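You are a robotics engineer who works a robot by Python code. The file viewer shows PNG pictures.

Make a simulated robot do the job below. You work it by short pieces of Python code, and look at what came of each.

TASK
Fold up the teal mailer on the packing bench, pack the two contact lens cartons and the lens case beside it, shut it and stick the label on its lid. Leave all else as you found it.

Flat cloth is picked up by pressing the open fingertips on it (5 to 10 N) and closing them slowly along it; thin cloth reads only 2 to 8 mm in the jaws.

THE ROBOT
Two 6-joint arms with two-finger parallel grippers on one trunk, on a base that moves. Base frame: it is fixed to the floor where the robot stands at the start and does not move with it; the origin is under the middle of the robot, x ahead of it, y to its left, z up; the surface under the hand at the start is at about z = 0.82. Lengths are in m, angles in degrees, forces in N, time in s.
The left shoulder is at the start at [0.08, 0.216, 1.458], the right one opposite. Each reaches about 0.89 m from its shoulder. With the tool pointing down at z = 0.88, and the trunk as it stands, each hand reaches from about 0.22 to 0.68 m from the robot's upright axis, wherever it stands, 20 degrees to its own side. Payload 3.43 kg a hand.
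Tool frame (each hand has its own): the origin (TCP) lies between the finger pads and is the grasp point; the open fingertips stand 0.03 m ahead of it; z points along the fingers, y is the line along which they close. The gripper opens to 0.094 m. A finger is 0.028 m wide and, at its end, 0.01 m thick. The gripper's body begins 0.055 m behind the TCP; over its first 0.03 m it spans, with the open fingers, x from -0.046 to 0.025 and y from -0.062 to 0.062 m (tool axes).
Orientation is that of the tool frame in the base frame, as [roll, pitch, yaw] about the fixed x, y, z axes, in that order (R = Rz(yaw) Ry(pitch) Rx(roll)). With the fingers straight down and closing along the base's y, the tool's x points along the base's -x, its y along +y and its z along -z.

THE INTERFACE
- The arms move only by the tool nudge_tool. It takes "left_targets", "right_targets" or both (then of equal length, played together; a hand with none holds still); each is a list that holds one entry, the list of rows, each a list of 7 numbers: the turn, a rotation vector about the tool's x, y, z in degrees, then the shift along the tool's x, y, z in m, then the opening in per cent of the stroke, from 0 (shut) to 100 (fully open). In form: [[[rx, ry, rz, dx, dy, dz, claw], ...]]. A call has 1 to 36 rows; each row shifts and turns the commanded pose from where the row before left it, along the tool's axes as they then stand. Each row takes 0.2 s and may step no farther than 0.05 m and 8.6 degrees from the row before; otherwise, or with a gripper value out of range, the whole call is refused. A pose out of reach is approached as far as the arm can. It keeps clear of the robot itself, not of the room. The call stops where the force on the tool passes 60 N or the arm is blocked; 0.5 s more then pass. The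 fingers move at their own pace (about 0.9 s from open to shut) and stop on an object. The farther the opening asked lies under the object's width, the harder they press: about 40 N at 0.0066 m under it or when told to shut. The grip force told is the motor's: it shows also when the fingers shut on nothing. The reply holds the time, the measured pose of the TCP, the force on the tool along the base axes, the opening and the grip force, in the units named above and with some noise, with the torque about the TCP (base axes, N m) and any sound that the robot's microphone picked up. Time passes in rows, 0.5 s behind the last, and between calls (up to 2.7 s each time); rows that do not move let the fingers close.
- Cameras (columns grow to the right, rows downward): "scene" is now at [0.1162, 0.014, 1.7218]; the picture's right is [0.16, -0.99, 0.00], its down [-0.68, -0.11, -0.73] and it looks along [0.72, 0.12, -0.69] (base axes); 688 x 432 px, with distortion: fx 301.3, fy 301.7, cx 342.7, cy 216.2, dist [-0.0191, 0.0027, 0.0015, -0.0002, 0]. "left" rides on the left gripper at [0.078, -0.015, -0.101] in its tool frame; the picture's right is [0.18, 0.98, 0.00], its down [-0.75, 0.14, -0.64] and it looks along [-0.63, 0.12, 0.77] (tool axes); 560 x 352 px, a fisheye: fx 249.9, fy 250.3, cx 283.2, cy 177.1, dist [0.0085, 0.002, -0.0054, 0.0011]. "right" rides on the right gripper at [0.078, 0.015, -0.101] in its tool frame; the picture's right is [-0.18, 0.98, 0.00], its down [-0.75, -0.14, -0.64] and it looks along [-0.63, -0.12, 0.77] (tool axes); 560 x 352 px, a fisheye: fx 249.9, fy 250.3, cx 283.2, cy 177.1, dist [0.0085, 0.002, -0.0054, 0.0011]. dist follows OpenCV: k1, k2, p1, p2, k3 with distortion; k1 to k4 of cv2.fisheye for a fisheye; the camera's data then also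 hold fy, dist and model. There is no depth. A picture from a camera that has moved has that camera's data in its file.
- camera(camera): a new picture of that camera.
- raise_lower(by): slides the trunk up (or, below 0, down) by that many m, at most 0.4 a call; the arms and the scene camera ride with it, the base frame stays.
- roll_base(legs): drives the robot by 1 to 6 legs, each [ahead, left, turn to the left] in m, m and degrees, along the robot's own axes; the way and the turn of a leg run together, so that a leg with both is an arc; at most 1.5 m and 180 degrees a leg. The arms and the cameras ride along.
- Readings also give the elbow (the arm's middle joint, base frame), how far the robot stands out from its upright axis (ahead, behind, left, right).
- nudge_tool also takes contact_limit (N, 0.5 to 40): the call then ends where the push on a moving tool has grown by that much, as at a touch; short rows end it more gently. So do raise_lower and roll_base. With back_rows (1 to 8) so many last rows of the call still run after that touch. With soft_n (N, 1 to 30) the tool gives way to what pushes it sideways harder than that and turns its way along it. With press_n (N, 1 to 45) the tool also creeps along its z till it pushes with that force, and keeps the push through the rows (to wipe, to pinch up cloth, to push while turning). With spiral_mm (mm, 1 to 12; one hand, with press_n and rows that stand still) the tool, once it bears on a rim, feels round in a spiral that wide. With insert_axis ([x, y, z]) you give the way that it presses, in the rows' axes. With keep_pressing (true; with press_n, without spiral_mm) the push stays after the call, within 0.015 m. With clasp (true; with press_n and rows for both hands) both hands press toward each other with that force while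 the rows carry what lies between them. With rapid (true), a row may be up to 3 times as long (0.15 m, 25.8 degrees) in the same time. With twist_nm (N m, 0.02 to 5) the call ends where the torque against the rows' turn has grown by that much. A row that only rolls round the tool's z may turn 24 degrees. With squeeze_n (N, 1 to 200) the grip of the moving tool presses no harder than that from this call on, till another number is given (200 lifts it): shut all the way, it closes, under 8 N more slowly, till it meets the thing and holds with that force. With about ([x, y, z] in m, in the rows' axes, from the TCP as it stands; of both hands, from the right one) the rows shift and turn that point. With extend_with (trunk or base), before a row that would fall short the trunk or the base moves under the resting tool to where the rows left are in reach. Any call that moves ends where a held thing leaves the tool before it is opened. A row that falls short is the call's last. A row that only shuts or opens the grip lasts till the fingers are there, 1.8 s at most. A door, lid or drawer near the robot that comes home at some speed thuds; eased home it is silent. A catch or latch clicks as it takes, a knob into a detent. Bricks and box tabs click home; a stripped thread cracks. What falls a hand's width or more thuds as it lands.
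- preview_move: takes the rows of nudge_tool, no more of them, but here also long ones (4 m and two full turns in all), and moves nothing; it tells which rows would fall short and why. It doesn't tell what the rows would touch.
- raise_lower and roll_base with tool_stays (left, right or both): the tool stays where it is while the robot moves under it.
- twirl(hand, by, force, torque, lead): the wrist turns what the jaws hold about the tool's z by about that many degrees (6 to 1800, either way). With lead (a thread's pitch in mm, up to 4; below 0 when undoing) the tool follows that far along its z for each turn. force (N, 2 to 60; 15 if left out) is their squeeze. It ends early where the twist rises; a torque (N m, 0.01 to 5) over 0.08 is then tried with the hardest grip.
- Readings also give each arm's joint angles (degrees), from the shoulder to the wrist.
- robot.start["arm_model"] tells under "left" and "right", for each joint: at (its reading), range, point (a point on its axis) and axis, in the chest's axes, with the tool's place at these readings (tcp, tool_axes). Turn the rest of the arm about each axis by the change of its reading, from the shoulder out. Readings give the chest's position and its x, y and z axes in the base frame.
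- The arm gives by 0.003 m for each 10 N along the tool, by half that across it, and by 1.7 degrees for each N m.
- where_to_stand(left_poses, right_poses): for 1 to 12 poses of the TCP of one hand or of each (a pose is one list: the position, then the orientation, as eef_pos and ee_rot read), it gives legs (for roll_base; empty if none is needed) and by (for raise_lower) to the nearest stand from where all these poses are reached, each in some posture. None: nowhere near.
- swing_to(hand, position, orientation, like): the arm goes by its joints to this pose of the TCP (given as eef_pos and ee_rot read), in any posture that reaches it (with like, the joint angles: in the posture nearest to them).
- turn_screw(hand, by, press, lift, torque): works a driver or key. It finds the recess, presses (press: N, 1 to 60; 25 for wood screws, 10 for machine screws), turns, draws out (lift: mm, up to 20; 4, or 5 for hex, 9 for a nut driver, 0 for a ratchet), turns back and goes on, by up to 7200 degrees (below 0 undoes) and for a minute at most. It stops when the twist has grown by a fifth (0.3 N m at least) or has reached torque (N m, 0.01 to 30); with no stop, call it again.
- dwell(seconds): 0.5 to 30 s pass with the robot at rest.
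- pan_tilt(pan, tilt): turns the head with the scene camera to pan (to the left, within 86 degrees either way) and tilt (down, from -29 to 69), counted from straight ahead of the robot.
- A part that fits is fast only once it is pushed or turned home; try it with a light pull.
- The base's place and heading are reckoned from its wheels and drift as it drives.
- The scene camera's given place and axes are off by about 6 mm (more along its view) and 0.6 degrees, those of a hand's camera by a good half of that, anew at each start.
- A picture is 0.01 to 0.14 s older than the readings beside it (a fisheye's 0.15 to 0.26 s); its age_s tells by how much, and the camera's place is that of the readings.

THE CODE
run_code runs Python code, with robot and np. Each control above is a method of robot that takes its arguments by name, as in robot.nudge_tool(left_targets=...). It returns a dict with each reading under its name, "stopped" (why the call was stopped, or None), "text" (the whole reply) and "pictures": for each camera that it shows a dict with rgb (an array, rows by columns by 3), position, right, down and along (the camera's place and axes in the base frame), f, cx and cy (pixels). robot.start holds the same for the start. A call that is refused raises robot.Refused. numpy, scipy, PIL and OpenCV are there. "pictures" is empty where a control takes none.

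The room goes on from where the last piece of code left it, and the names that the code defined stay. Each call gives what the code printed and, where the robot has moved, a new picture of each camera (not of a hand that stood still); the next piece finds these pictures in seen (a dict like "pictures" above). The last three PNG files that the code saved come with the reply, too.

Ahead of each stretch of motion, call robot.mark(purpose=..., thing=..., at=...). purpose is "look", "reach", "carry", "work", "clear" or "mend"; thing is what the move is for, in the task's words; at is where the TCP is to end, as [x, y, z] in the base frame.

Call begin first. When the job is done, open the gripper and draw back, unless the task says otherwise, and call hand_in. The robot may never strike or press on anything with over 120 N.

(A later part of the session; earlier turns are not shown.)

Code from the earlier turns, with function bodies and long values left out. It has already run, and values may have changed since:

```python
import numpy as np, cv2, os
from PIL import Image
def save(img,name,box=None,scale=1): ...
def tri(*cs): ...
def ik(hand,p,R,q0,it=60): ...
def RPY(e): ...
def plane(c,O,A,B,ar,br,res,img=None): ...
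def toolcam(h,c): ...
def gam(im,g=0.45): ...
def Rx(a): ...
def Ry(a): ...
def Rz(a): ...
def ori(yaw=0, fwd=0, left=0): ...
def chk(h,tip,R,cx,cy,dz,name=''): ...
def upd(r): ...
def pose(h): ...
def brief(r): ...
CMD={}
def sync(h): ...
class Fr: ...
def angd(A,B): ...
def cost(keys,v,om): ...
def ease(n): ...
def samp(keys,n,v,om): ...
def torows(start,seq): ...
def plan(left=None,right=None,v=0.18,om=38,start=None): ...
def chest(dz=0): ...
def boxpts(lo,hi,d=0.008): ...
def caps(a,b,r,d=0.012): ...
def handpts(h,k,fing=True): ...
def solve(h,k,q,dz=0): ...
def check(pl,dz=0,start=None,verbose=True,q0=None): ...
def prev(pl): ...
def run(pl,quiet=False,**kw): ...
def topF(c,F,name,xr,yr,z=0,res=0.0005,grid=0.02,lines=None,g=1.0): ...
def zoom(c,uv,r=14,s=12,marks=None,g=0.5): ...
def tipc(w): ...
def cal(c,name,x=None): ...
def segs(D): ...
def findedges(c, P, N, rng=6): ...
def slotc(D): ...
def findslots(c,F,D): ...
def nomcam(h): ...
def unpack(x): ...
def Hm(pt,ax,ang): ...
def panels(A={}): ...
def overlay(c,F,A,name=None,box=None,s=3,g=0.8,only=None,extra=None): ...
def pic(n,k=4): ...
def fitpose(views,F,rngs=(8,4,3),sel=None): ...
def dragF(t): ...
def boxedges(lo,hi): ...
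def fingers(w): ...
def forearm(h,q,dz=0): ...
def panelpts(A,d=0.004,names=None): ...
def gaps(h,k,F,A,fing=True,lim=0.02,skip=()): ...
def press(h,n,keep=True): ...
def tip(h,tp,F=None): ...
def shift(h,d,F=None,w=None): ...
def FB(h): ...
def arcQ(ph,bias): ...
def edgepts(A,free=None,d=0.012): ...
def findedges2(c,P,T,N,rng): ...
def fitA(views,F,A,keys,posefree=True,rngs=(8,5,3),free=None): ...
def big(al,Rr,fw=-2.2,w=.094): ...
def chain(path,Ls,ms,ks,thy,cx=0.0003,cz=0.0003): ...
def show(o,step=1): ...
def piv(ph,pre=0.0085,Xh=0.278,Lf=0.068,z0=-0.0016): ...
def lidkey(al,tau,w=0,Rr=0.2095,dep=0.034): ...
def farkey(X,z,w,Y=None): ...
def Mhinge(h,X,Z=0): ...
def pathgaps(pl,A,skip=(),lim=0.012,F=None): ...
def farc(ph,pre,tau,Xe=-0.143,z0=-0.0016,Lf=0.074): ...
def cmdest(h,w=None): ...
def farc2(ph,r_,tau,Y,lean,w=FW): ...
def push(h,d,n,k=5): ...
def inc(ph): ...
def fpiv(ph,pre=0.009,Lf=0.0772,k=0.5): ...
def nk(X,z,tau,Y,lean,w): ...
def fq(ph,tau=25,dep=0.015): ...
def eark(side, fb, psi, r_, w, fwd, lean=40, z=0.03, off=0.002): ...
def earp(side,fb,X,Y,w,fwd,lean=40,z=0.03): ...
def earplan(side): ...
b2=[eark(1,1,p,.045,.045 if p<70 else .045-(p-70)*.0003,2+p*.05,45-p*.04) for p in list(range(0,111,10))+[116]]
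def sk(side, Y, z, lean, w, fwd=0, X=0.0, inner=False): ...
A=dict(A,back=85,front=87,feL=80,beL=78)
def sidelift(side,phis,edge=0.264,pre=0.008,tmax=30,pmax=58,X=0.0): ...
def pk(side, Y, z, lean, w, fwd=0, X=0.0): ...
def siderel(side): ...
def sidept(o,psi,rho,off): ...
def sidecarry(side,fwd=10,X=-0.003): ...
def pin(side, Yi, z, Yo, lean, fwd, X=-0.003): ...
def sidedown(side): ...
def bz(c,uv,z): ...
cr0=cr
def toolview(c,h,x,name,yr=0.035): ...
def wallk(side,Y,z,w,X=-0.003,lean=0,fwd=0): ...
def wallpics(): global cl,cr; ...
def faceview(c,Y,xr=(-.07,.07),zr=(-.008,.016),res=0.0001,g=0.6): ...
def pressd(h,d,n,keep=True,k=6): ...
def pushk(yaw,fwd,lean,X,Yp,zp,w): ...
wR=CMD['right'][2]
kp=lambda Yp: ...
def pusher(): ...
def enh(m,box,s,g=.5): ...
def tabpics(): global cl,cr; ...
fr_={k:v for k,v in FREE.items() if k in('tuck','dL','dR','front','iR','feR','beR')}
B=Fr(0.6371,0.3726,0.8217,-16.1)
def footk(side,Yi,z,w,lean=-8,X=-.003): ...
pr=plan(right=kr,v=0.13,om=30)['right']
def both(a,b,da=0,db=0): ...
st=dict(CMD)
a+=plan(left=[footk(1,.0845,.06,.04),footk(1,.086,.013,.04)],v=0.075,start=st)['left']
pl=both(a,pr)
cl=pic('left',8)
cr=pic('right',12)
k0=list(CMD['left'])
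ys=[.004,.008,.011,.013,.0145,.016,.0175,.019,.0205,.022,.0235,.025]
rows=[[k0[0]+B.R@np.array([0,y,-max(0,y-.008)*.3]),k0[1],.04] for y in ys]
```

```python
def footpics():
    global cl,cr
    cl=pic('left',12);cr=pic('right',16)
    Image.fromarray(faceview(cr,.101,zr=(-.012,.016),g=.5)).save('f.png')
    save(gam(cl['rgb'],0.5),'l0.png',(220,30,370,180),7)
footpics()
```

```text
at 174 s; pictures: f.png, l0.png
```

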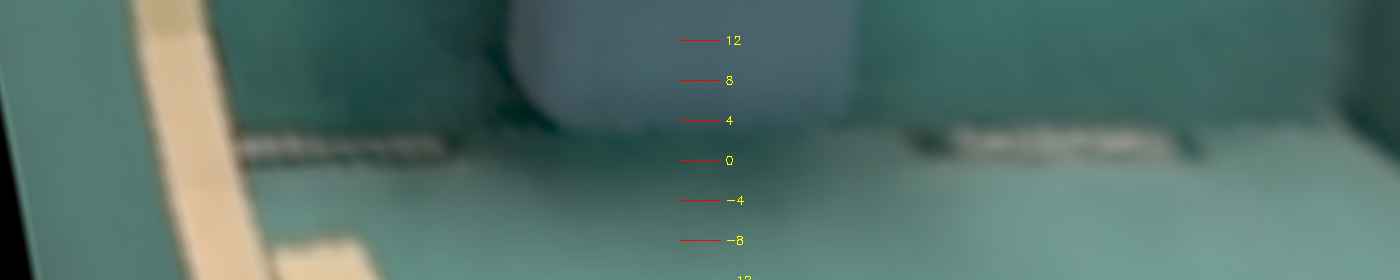

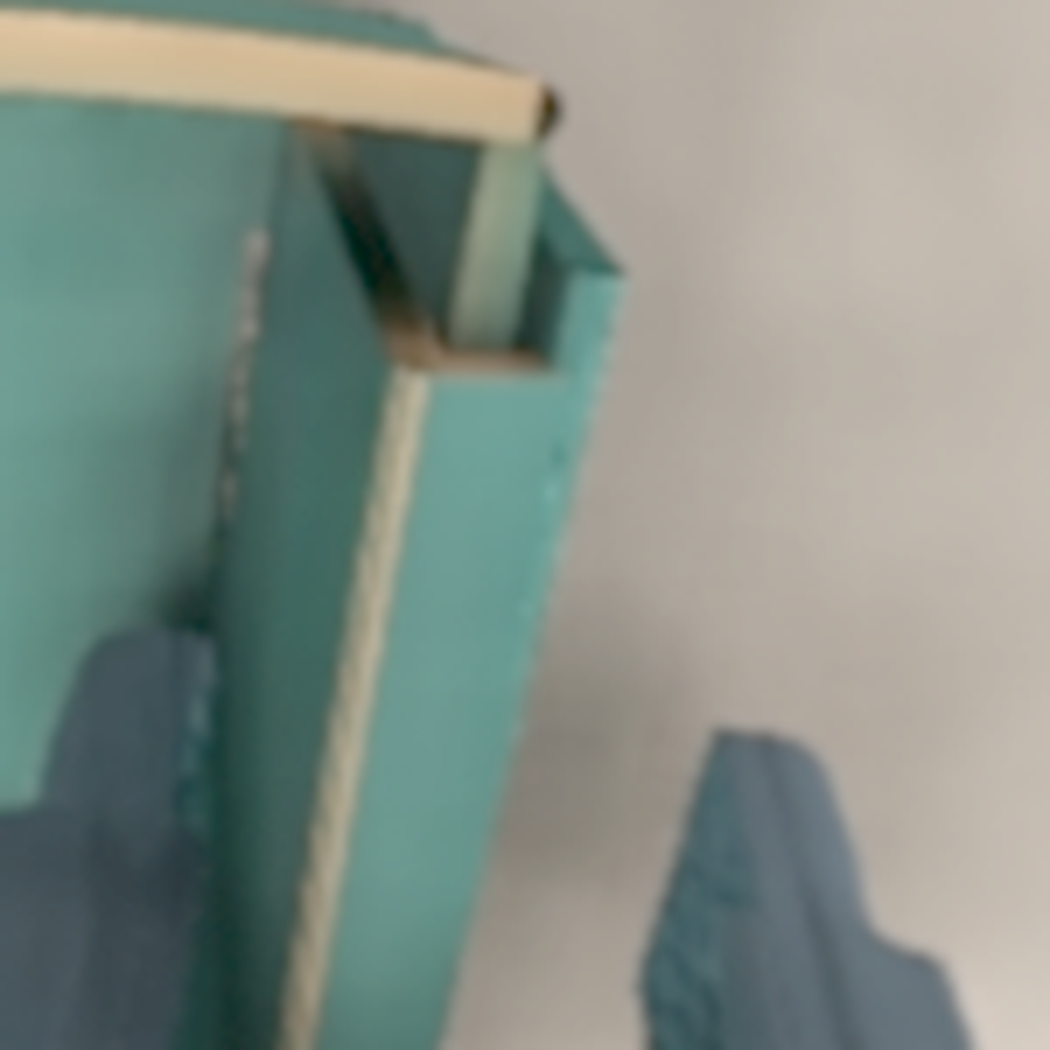

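```python
cmdest('left',.04)
R=CMD['left'][1];ax=[float(v) for v in R.T@B.R@np.array([0,1.,0])]
rows=[shift('left',[0,0,-z]) for z in(0,0,0,.002,.004,.006,.008,.008)]
robot.mark(purpose='work',thing='mailer left inner panel',at=[float(x) for x in rows[-1][0]])
r=run({'left':rows},press_n=18,insert_axis=ax);cmdest('left',.04);print(FB('left'),FB('right'),tip('left',(0,-.02,.03)))
```

```text
t 175.7 stopped: None
  left [0.6622, 0.4883, 0.8621] [173.5, 0.0, 163.7] F [-5.1, -15.6, 9.9] T [-0.68, 0.23, 0.09] w 0.0421 7.5 q [-3.0, -2.4, 0.0, 85.9, -6.2, -82.5, -10.1]
  right [0.616, 0.3383, 0.8543] [154.8, 6.4, 161.0] F [-2.8, -2.5, 30.3] T [0.03, 0.39, 0.02] w 0.008 0.1 q [-39.2, -2.3, 0.0, 81.1, 10.8, -55.1, 50.1]
  >> left joints allow a turn about the tool's z of: [160.0, -180.0]
  chest z 1.5009
  err left [-0.0009 -0.0021  0.0042] 1.08
[ -0.5739 -16.4025   9.9   ] [-1.9969 -3.1784 30.3   ] [-0.008   0.1016  0.0083]
at 176 s; pictures: scene, left
```

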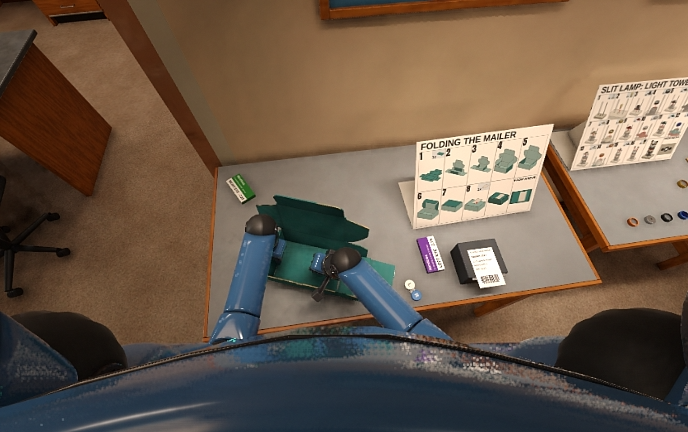

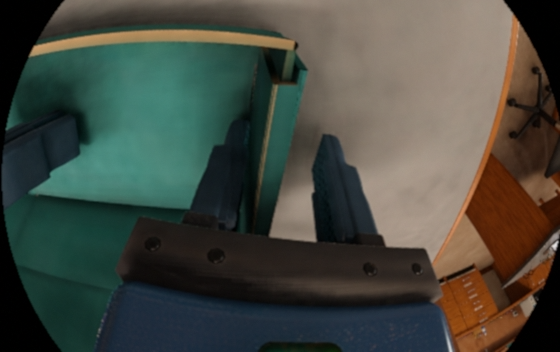

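```python
footpics()
```

```text
at 176 s; pictures: f.png, l0.png
```

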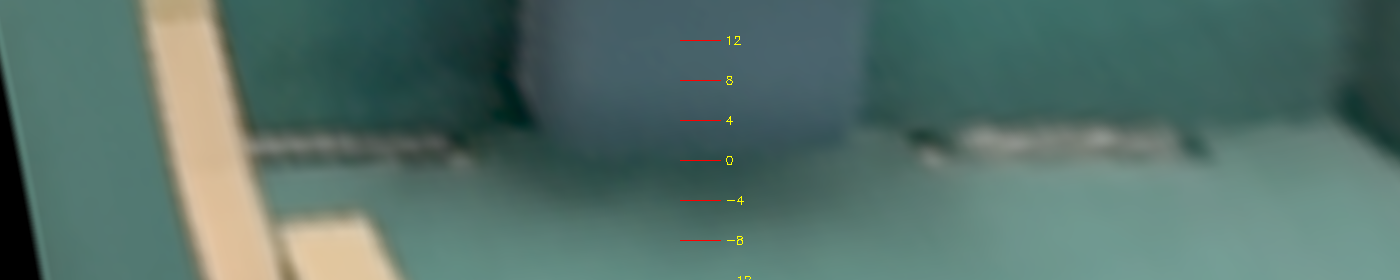

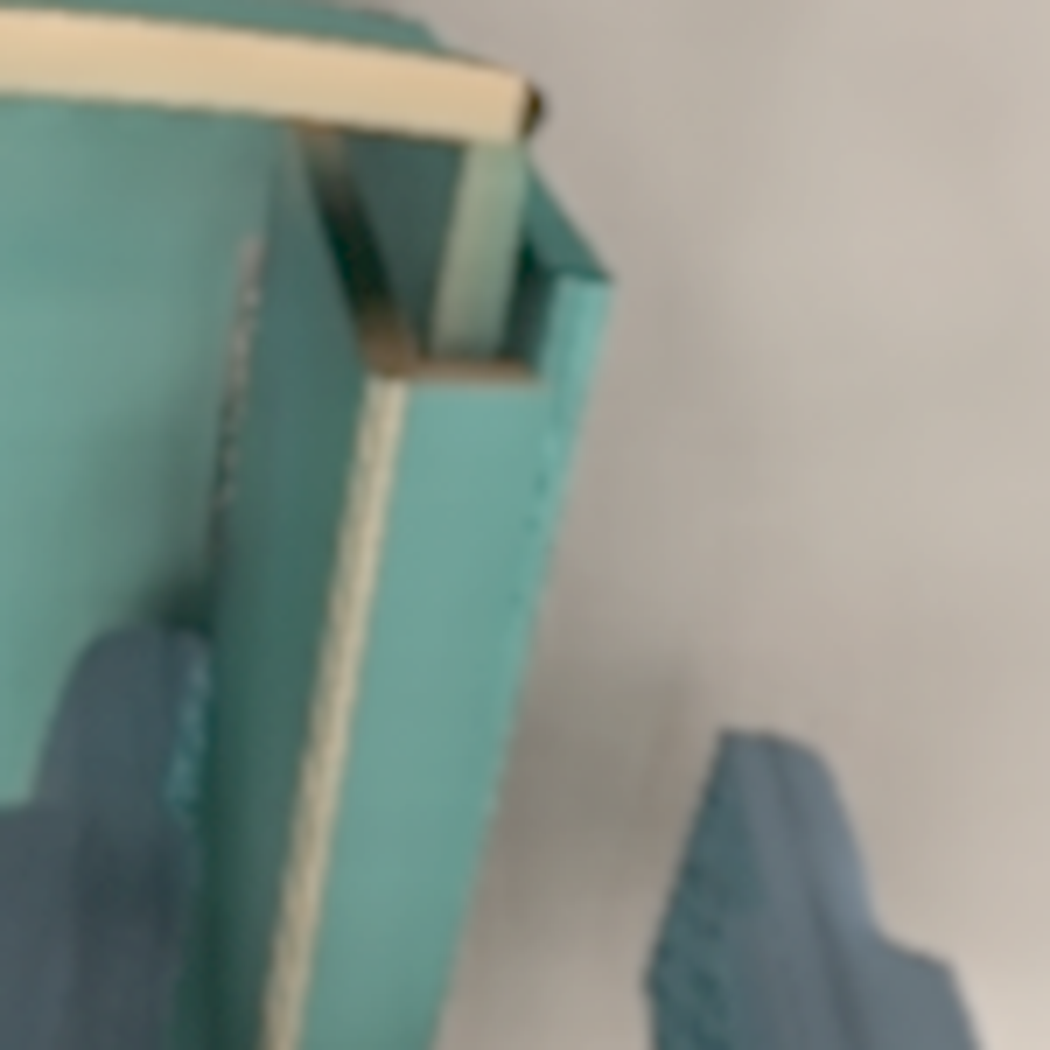

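```python
Bold=Fr(0.6400,0.3626,0.8217,-11.7)
ims=[topF(cr0,Bold,None,(-.075,.075),(-.125,-.085),z=.00125,res=.00015,grid=0.005,g=.6),
     topF(cr,B,None,(-.075,.075),(-.125,-.085),z=.00125,res=.00015,grid=0.005,g=.6),
     topF(cr0,Bold,None,(-.075,.075),(.085,.125),z=.00125,res=.00015,grid=0.005,g=.5),
     topF(cr,B,None,(-.075,.075),(.085,.125),z=.00125,res=.00015,grid=0.005,g=.5),
     topF(cl,B,None,(-.075,.075),(.085,.125),z=.00125,res=.00015,grid=0.005,g=.5)]
Image.fromarray(np.hstack(ims)).save('f.png')
print(B.inv(cl['position']),B.inv(cr['position']))
```

```text
[-0.0879  0.0951  0.1336] [-0.0938 -0.0666  0.1135]
at 176 s; pictures: f.png
```

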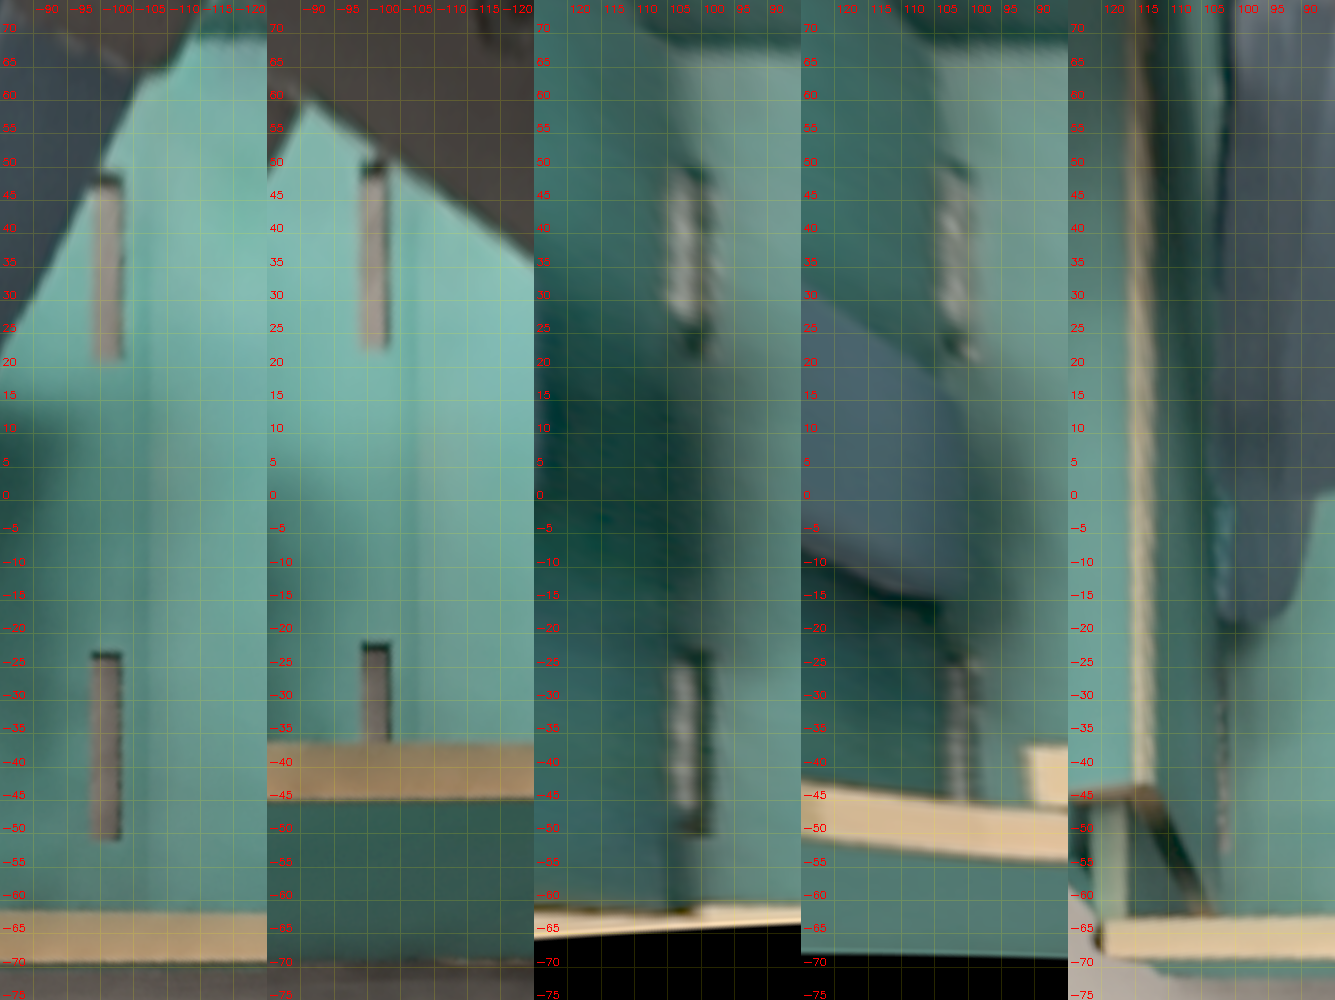

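```python
p,R=pose('left');R0=B.R@ori(0,0,8)
kk=lambda Y,z:footk(1,Y,z,.04)
print(B.inv(CMD['left'][0]+CMD['left'][1]@np.array([0,-.02,.03])))
rows=[kk(.105,.005),kk(.102,.006),kk(.0995,.007),kk(.096,.008),kk(.094,.009)]
robot.mark(purpose='clear',thing='mailer left inner panel',at=[float(x) for x in rows[-1][0]])
r=run({'left':rows});print(FB('left'),FB('right'),tip('left',(0,-.02,.03)))
```

```text
[-0.0079  0.1073  0.0052]
t 177.7 stopped: None
  left [0.667, 0.4823, 0.8608] [171.9, -0.2, 163.8] F [0.9, -0.4, -1.1] T [0.01, 0.0, -0.02] w 0.04 0.1 q [-5.6, -1.6, 0.0, 84.8, -8.0, -82.4, -7.3]
  right [0.6162, 0.3387, 0.8544] [155.4, 6.2, 160.9] F [-4.0, -4.6, 29.7] T [-0.02, 0.42, 0.02] w 0.0084 0.1 q [-39.1, -2.5, 0.0, 81.5, 10.7, -55.7, 50.1]
  >> left joints allow a turn about the tool's z of: [160.0, -180.0]
  chest z 1.4992
  err left [ 0.0024  0.0035 -0.0024] 0.25
[ 0.9756 -0.1347 -1.1   ] [-2.5675 -5.5288 29.7   ] [-0.0018  0.0981  0.0066]
at 178 s; pictures: scene, left
```

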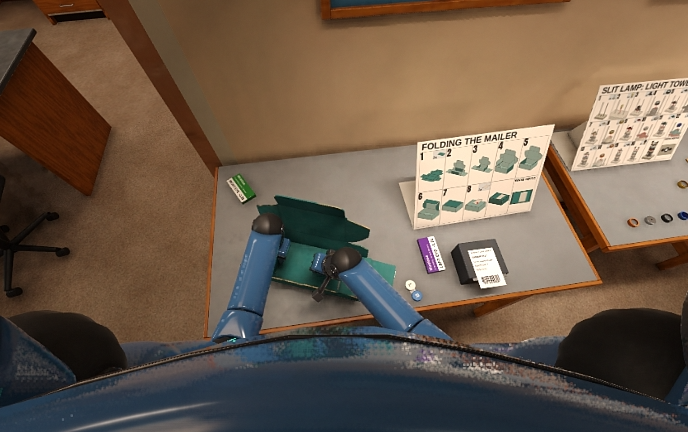

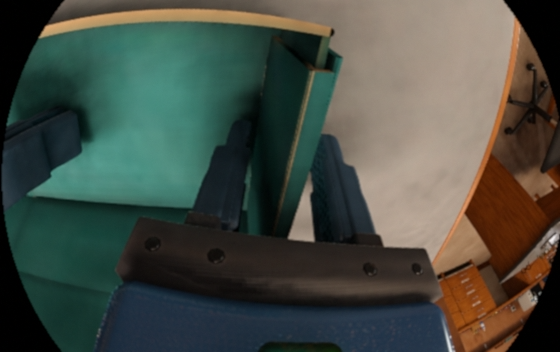

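```python
footpics()
```

```text
at 178 s; pictures: f.png, l0.png
```

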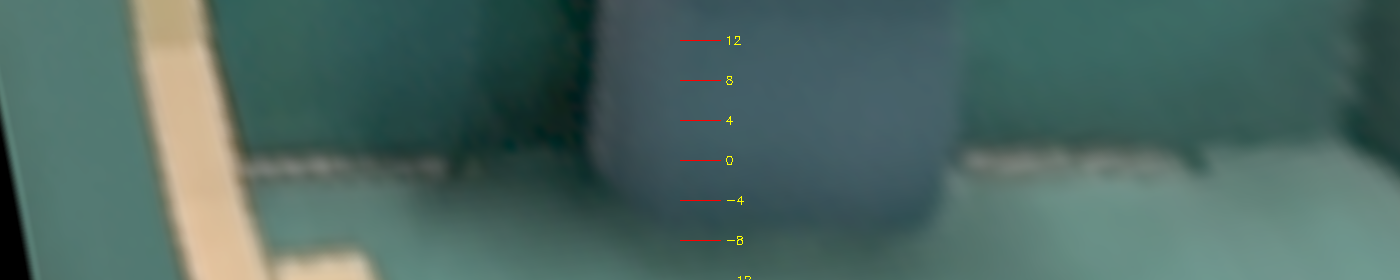

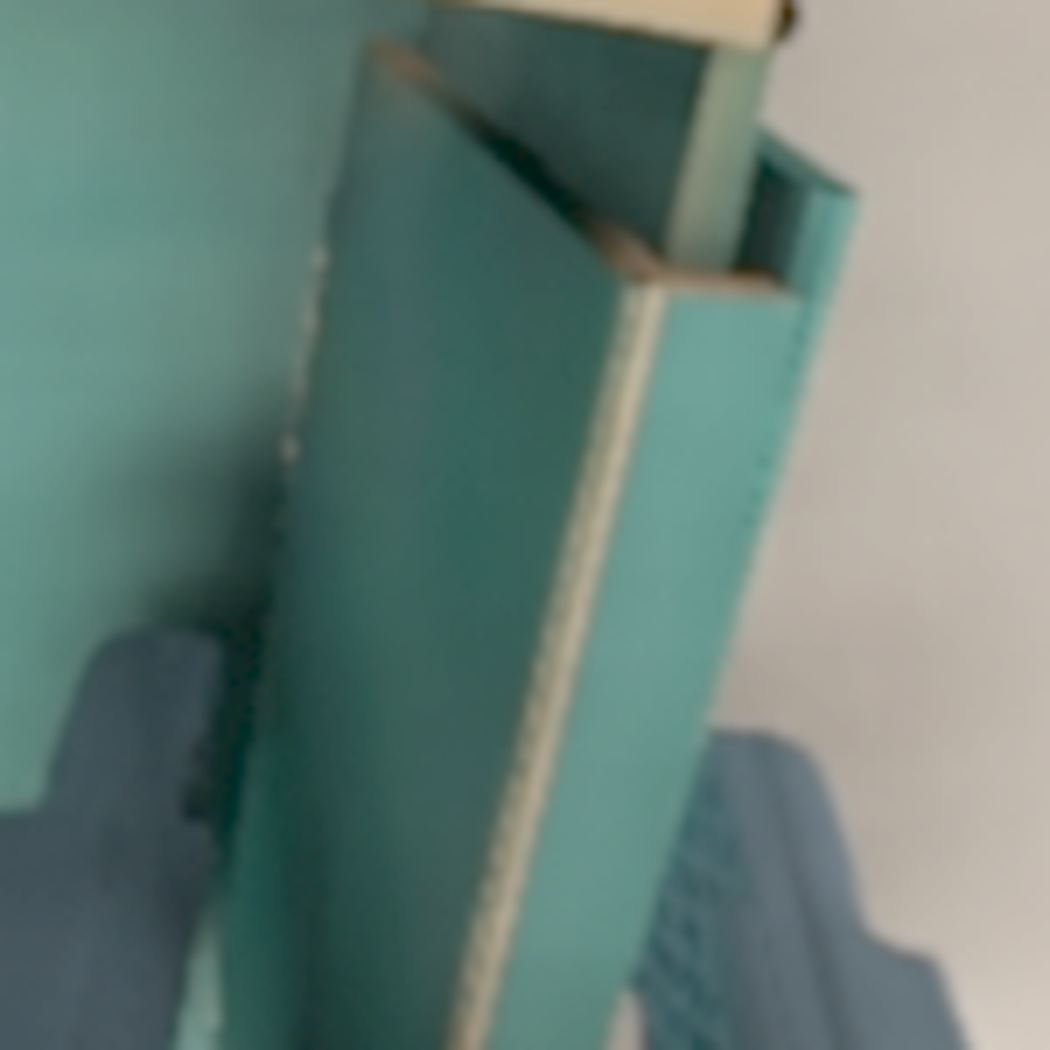

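```python
q=lambda x,y:(220+(x+.5)/7-.5,30+(y+.5)/7-.5)
for n,xy,z in[('band',(645,285),.079),('band far',(468,1040),.079),('outer',(858,195),.078),('foot',(368,45),.004)]: print(n,bz(cl,q(*xy),z))
Yb=bz(cl,q(468,1040),.079)[1]
sync('left');CMD['left'][2]=.04
ks=[footk(1,.0955,.02,.04),footk(1,.096,.083,.04),footk(1,.100,.088,.04,lean=-9),footk(1,Yb+.0045,.087,.04,lean=-10)]
robot.mark(purpose='reach',thing='mailer left side wall',at=[float(x) for x in ks[-1][0]])
r=run(plan(left=ks,v=0.1));print(FB('left'),tip('left',(0,-.025,.03)))
```

```text
band [-0.0665  0.1031  0.079 ]
band far [-0.0347  0.1035  0.079 ]
outer [-0.0707  0.1097  0.078 ]
foot [-0.0622  0.1023  0.004 ]
t 179.4 stopped: None
  left [0.6688, 0.4904, 0.9404] [170.1, 0.0, 164.3] F [1.5, 0.1, -0.2] T [0.0, 0.02, 0.0] w 0.04 0.0 q [-5.1, -3.2, 0.0, 101.0, -9.9, -96.4, -9.5]
  right [0.6162, 0.3387, 0.8544] [155.4, 6.2, 160.9] F [-3.7, -4.8, 29.8] T [-0.04, 0.43, 0.04] w 0.0084 0.0 q [-39.1, -2.5, 0.0, 81.5, 10.7, -55.7, 50.1]
  >> left joints allow a turn about the tool's z of: [160.0, -180.0]
  chest z 1.4992
  err left [ 0.0006 -0.0007 -0.0013] 0.41
[ 1.4134  0.512  -0.2   ] [-0.0021  0.1025  0.0848]
at 179 s; pictures: scene, left
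```

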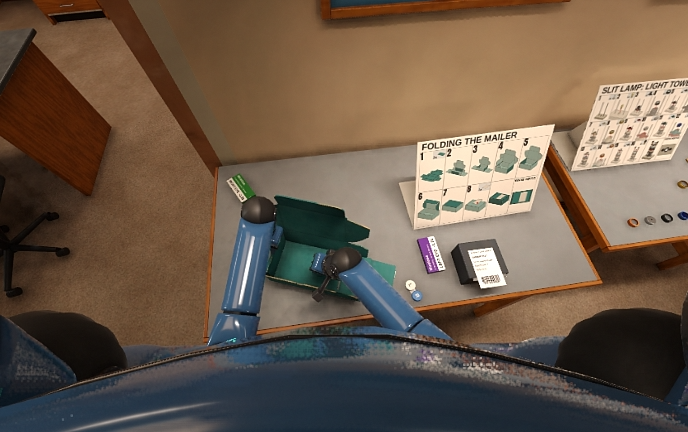

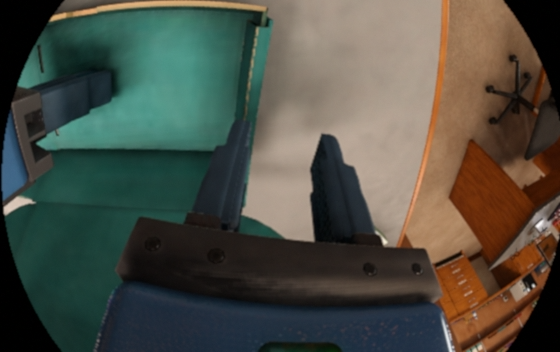

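```python
footpics()
```

```text
at 179 s; pictures: f.png, l0.png
```

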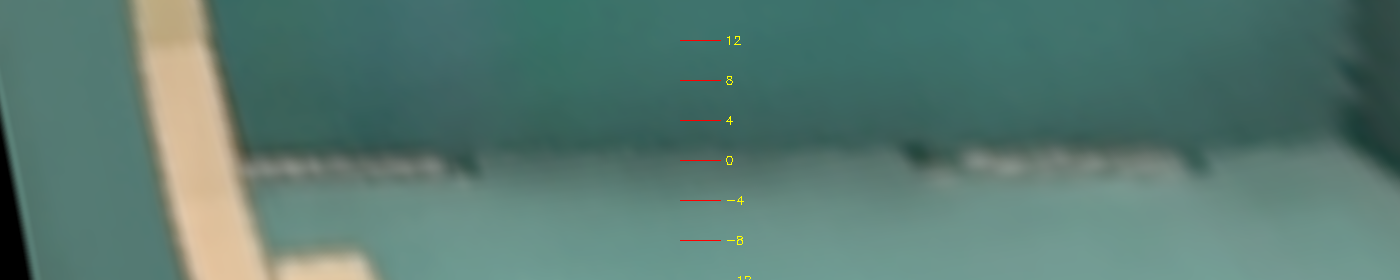

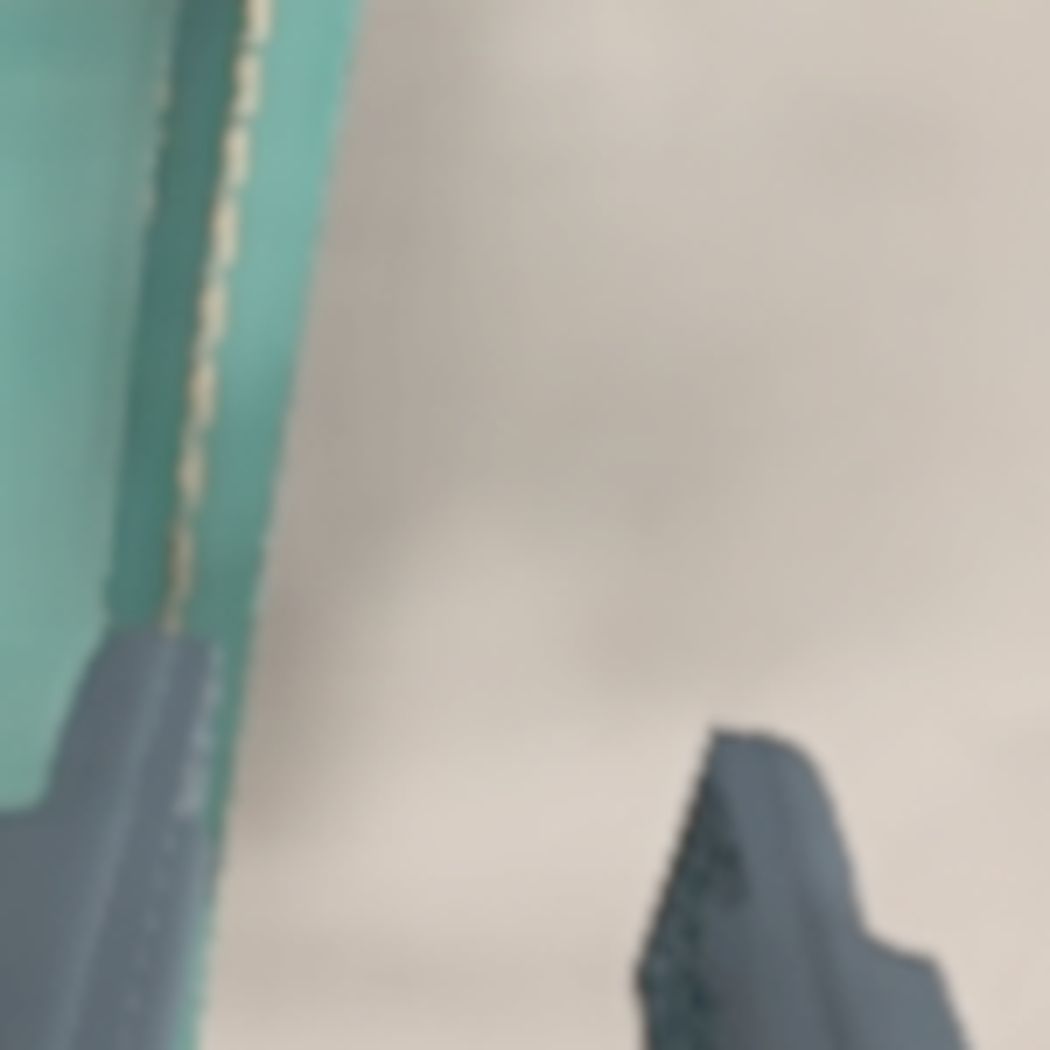

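```python
robot.mark(purpose='work',thing='mailer left side wall',at=[float(x) for x in CMD['left'][0]-[0,0,.008]])
r=pressd('left',[0,.03,-1],32);print(FB('left'),FB('right'),tip('left',(0,-.025,.03)))
```

```text
t 180.7 stopped: None
  left [0.6691, 0.4893, 0.9324] [170.6, 0.1, 164.3] F [-4.7, 2.0, 32.3] T [-0.5, 0.37, -0.01] w 0.0389 0.1 q [-4.8, -2.9, 0.0, 98.7, -9.2, -94.5, -9.4]
  right [0.6159, 0.3387, 0.8544] [155.1, 6.8, 160.9] F [-1.6, -5.0, 28.2] T [-0.05, 0.27, 0.05] w 0.0084 0.1 q [-39.1, -2.3, 0.0, 81.0, 10.5, -55.1, 50.1]
  >> left joints allow a turn about the tool's z of: [160.0, -180.0]
  >> heard: click, click
  chest z 1.4999
[-5.0703  0.6182 32.3   ] [-0.1507 -5.2476 28.2   ] [-0.0014  0.1012  0.077 ]
at 181 s; pictures: scene, left
```

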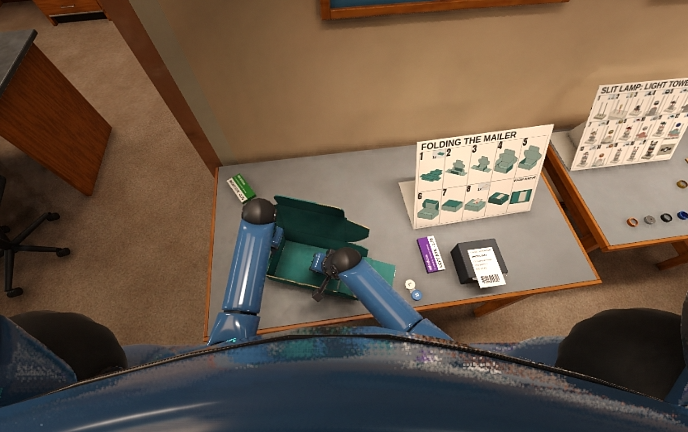

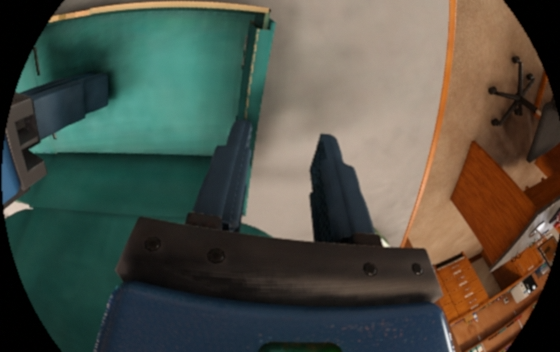

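```python
footpics()
```

```text
at 181 s; pictures: f.png, l0.png
```

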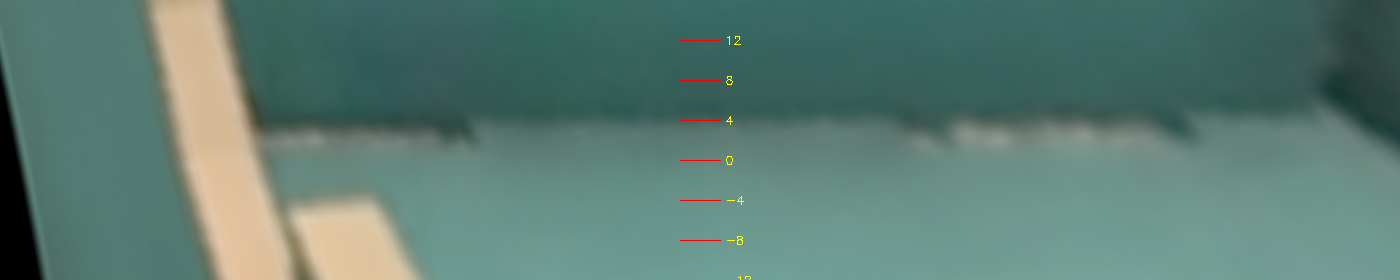

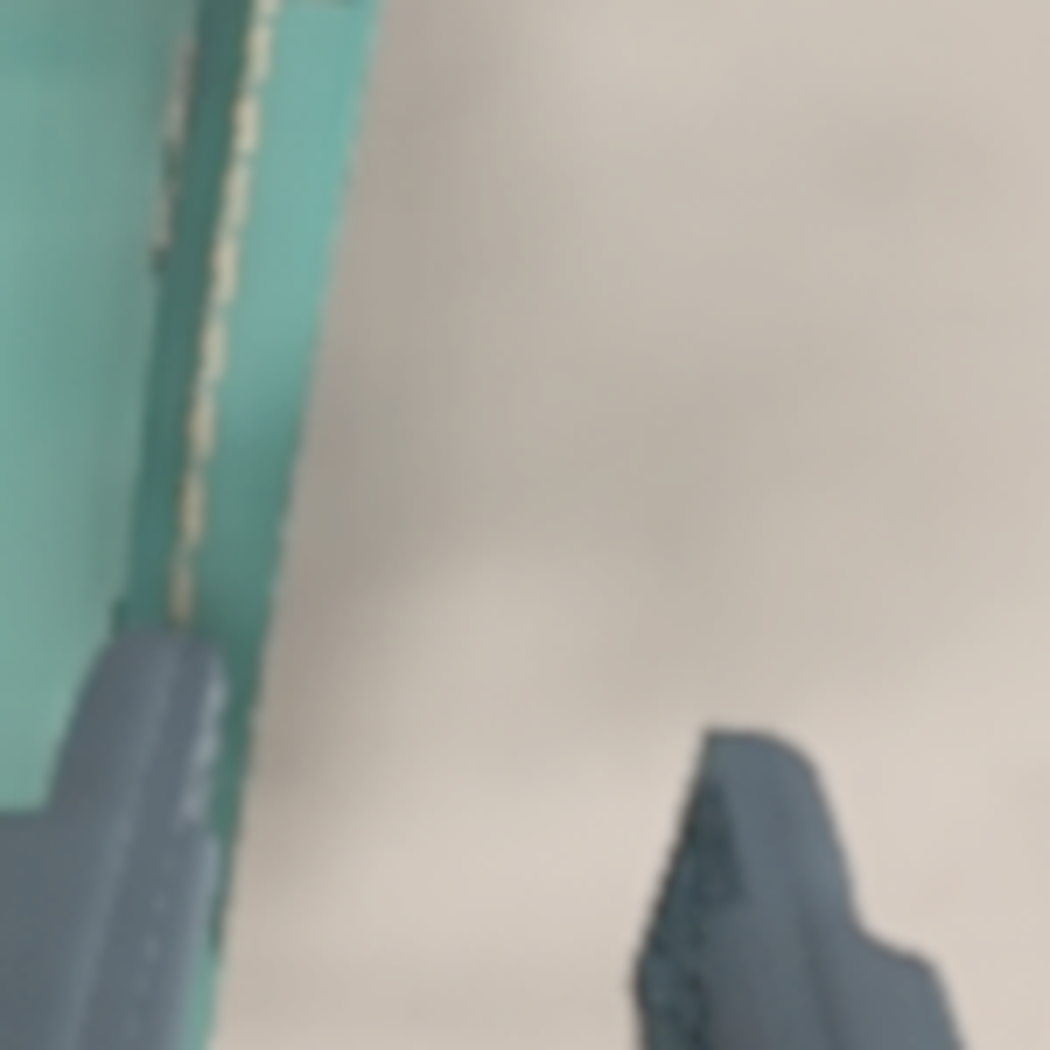

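```python
cs=pic('scene',10)
A.update(oL=90,sL=90,iL=90,back=86,front=86)
B1,A1=fitA([cs,cl,cr],B,A,['back','lid','front','tuck'],free=fr_)
overlay(cs,B1,A1,'s.png',box=(240,180,450,320),s=5)
topF(cs,B,'f.png',(-.16,.22),(-.50,-.12),z=.012,res=.0004,grid=.02,g=.8)
overlay(cr,B1,A1,'r.png',s=2.2)
```

```text
n [28, 7, 16] rms 0.45 Fr(0.6377,0.3722,0.8217,-15.52) {'back': 85.3, 'lid': 1.8, 'front': 86.6, 'tuck': 10.0}
at 181 s; pictures: s.png, f.png, r.png
```

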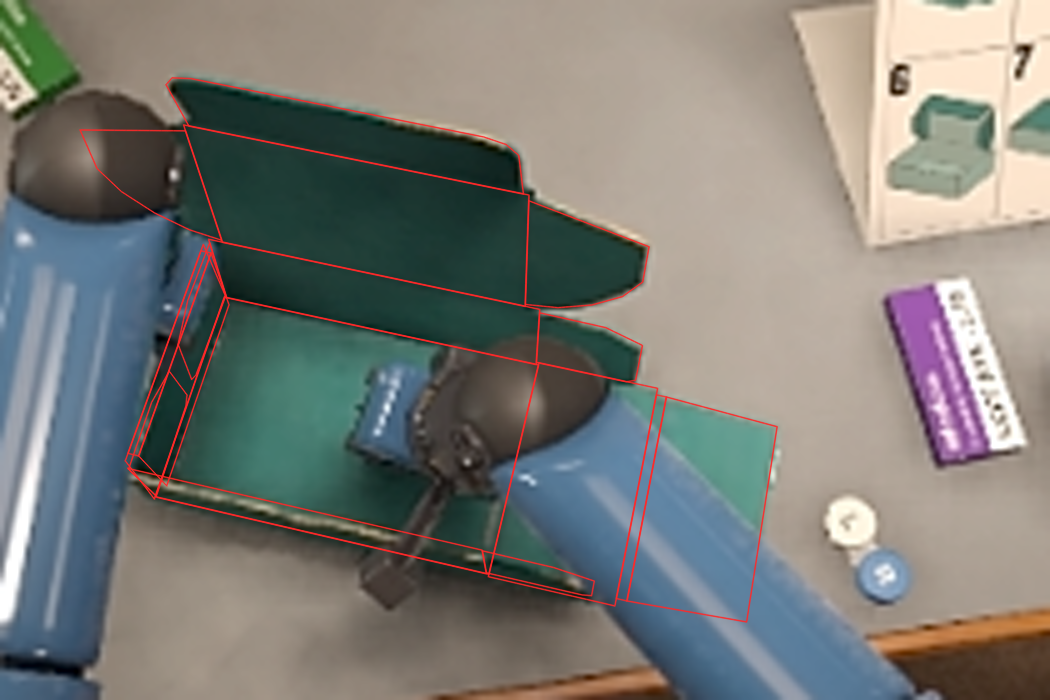

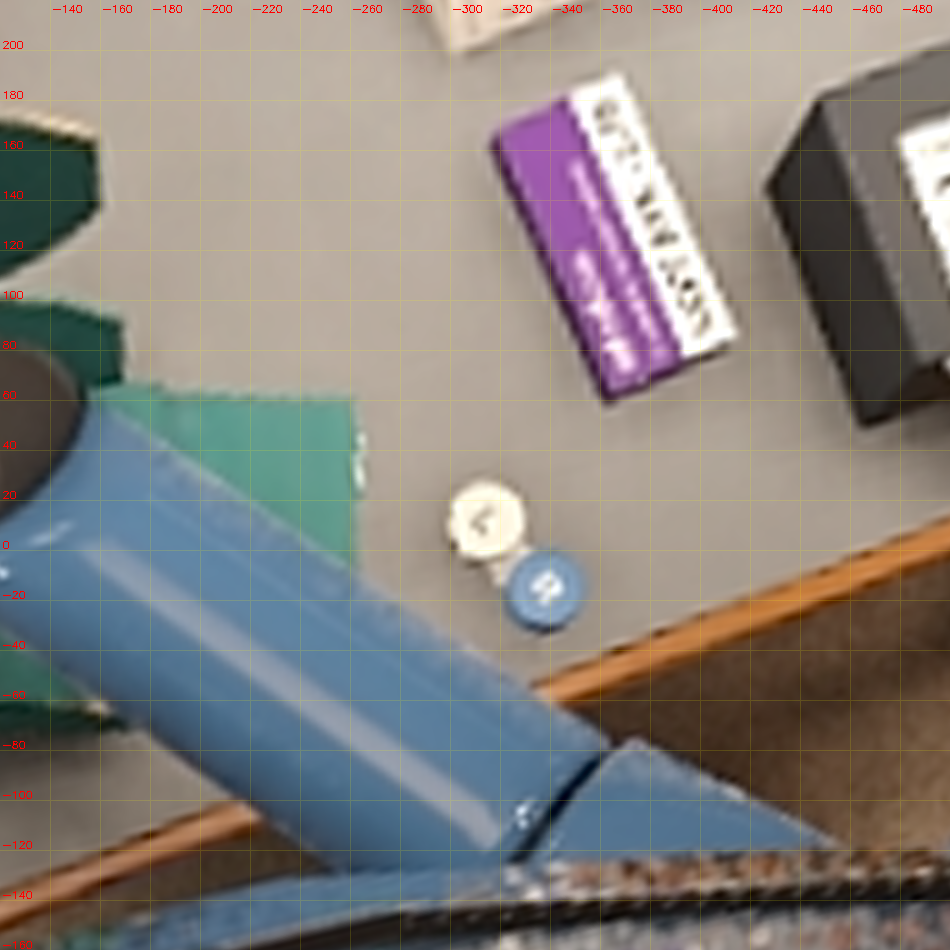

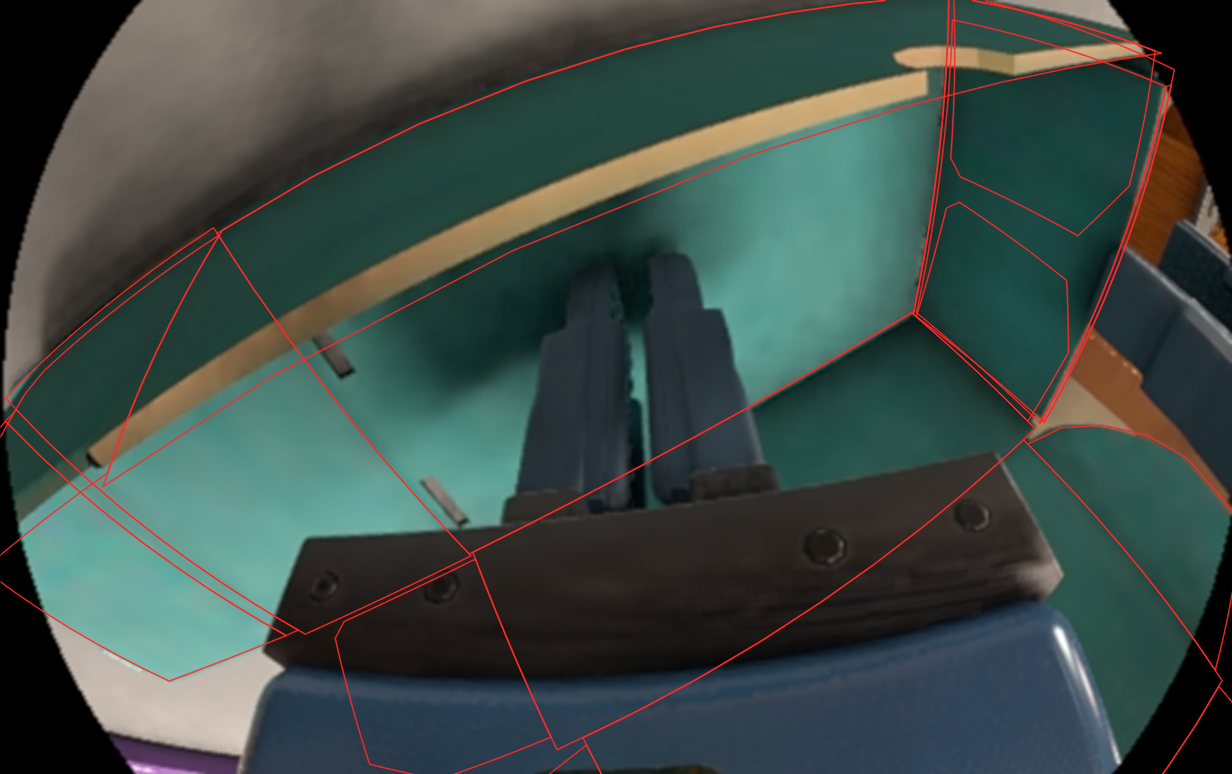

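```python
B=Fr(0.6375,0.3723,0.8217,-15.6);A.update(back=85.3,lid=1.8,front=86.3)
print([round(k[2],3) for k in b2] if 'b2' in globals() else None)
cmdest('right',wR);cmdest('left',.04)
f,b,b2n=earplan(-1)
kr=[shift('right',[0,-.002,.013]),B.key([-.008,-.06,.06],ori(10,7,28),.02,(0,0,.03)),B.key([-.02,-.13,.10],ori(50,8,34),.045,(0,0,.03)),earp(-1,-1,-.08,-.162,.055,8,z=.083),earp(-1,-1,-.079,-.150,.055,8,z=.04),f[0]]
HL=lambda z,Y=.05,w=.0095:B.key([-.009,Y,z],ori(0,7,0),w,(0,0,.03))
kl=[shift('left',[0,0,.02]),B.key([-.005,.085,.094],ori(0,3,5),.015,(0,0,.03)),HL(.085,.055),HL(.009)]
pr=plan(right=kr,v=0.14,om=36)['right'];pll=plan(left=kl,v=0.11)['left'];print(len(pr),len(pll))
pl=both(pll,pr,da=max(0,len(pr)-len(pll)));q=check(pl);pathgaps(pl,A,lim=.014);prev(pl)
st={h:pl[h][-1] for h in pl}
pf=plan(right=f[1:],v=0.07,start=st);q=check(pf,start=st,q0=q);pathgaps(pf,A,skip=('feR',),lim=.012)
st['right']=f[-1];A2={**A,'feR':80}
b2n=[eark(-1,1,p,.045,float(np.interp(p,[0,50,116],[.045,.045,.031])),2+p*.05,45-p*.04) for p in list(range(0,111,10))+[116]]
pb=plan(right=b,v=0.12,start=st);q=check(pb,start=st,q0=q);pathgaps(pb,A2,lim=.012)
st['right']=b[-1];pb2=plan(right=b2n,v=0.07,start=st);q=check(pb2,start=st,q0=q);pathgaps(pb2,A2,skip=('beR',),lim=.012)
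```

```text
[0.045, 0.045, 0.045, 0.045, 0.045, 0.045, 0.045, 0.045, 0.042, 0.039, 0.036, 0.033, 0.031]
17 9
rows 17 hand gap (np.float64(0.085), 0) body z {'left': (np.float64(0.092), 16), 'right': (np.float64(0.052), 16)} unreach [] dq {'left': 4, 'right': 11} q end {'left': array([-11.,  -8.,   0.,  91.,   0., -77.,  -2.]), 'right': array([-12., -25.,   0.,  97.,  41., -53., -82.])}
  gaps left {'beL': (0.003, 0), 'feL': (0.004, 7), 'oL': (0.0, 0), 'sL': (0.001, 8), 'iL': (0.001, 8), 'floor': (0.007, 16)}
  gaps right {'floor': (0.004, 0), 'feR': (0.007, 14)}
every row is in reach
rows 8 hand gap (np.float64(0.107), 7) body z {'right': (np.float64(0.052), 0)} unreach [] dq {'right': 3} q end {'right': array([-20., -15.,   0.,  90.,  37., -50., -72.])}
  gaps right {'oR': (0.011, 6), 'floor': (0.012, 7)}
rows 9 hand gap (np.float64(0.117), 0) body z {'right': (np.float64(0.04), 8)} unreach [] dq {'right': 6} q end {'right': array([  2.,  -6.,   0.,  80.,  47., -69., -94.])}
  gaps right {'feR': (0.001, 0), 'oR': (0.012, 8), 'beR': (0.004, 8)}
rows 9 hand gap (np.float64(0.106), 8) body z {'right': (np.float64(0.038), 0)} unreach [] dq {'right': 4} q end {'right': array([-18., -12.,   0.,  87.,  38., -51., -74.])}
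  gaps right {'oR': (0.008, 8), 'feR': (0.001, 8), 'floor': (0.008, 8)}
at 181 s; pictures: scene
```

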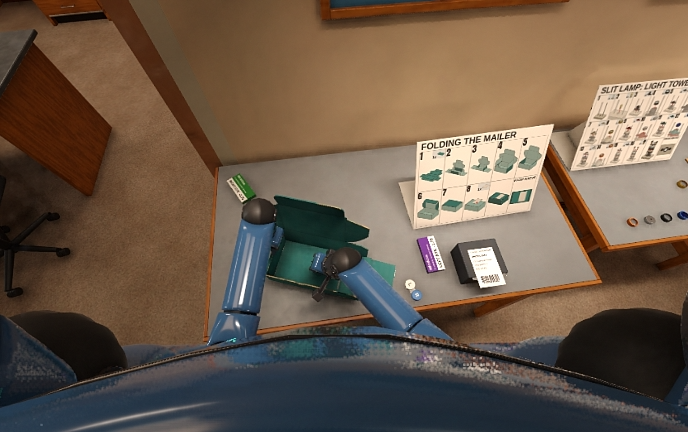

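```python
kr=[shift('right',[0,-.002,.015]),B.key([-.008,-.06,.064],ori(10,7,28),.02,(0,0,.03)),B.key([-.02,-.13,.105],ori(50,8,34),.045,(0,0,.03)),earp(-1,-1,-.087,-.162,.058,8,z=.088),earp(-1,-1,-.086,-.149,.058,8,z=.045),earp(-1,-1,-.085,-.147,.055,8,z=.033)]
kl=[shift('left',[0,0,.024]),B.key([-.005,.085,.099],ori(0,3,5),.015,(0,0,.03)),HL(.09,.055),HL(.014)]
pr=plan(right=kr,v=0.15,om=38)['right'];pll=plan(left=kl,v=0.10)['left']
pl=both(pll,pr,da=3);q=check(pl);pathgaps(pl,A,lim=.014)
robot.mark(purpose='reach',thing='mailer right ears',at=[float(x) for x in kr[-1][0]])
r=run(pl)
sync('left');CMD['left'][2]=.0095
r=press('left',32);sync('right');CMD['right'][2]=.055
print(FB('left'),FB('right'),tip('left',(0,0,.03)),tip('right',(-.014,.0275,.03)))
```

```text
rows 16 hand gap (np.float64(0.084), 0) body z {'left': (np.float64(0.097), 12), 'right': (np.float64(0.055), 15)} unreach [] dq {'left': 4, 'right': 12} q end {'left': array([-11.,  -8.,   0.,  92.,   0., -77.,  -2.]), 'right': array([-13., -26.,   0.,  98.,  40., -52., -81.])}
  gaps left {'beL': (0.003, 0), 'feL': (0.004, 2), 'oL': (0.0, 0), 'sL': (0.0, 3), 'iL': (0.001, 3), 'floor': (0.012, 12)}
  gaps right {'floor': (0.006, 0), 'feR': (0.014, 15)}
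t 185.1 stopped: None
  left [0.6369, 0.426, 0.8595] [-179.6, 6.3, 164.3] F [-0.9, 0.7, 0.1] T [0.02, 0.01, 0.02] w 0.0093 0.1 q [-10.9, -8.5, 0.0, 92.3, 0.7, -77.5, -2.5]
  right [0.5299, 0.2142, 0.869] [-173.0, 39.0, -106.1] F [-0.2, 0.2, 0.5] T [0.0, 0.0, -0.01] w 0.0552 0.0 q [-12.1, -26.5, 0.0, 98.7, 39.5, -53.2, -80.6]
  >> left joints allow a turn about the tool's z of: [170.0, -170.0]
  >> right joints allow a turn about the tool's z of: [250.0, -90.0]
  chest z 1.4988
  err left [-0.0019  0.0021 -0.006 ] 0.82
  err right [ 0.0003 -0.0021 -0.0024] 1.27
t 186.5 stopped: None
  left [0.6369, 0.4265, 0.8534] [-179.9, 6.1, 164.3] F [-4.0, 3.0, 30.9] T [0.21, 0.45, 0.01] w 0.0093 0.0 q [-11.0, -7.6, 0.0, 89.9, 0.5, -76.4, -2.4]
  right [0.5286, 0.2149, 0.8691] [-172.8, 39.1, -106.0] F [0.2, -0.3, -0.8] T [-0.02, -0.02, -0.03] w 0.0552 0.1 q [-12.3, -26.4, 0.0, 98.6, 39.5, -53.0, -80.4]
  >> left joints allow a turn about the tool's z of: [170.0, -170.0]
  chest z 1.4992
[-4.6594  1.8138 30.9   ] [ 0.2733 -0.2352 -0.8   ] [-0.012   0.052   0.0019] [-0.0859 -0.1489  0.0305]
at 187 s; pictures: scene, right, left
```

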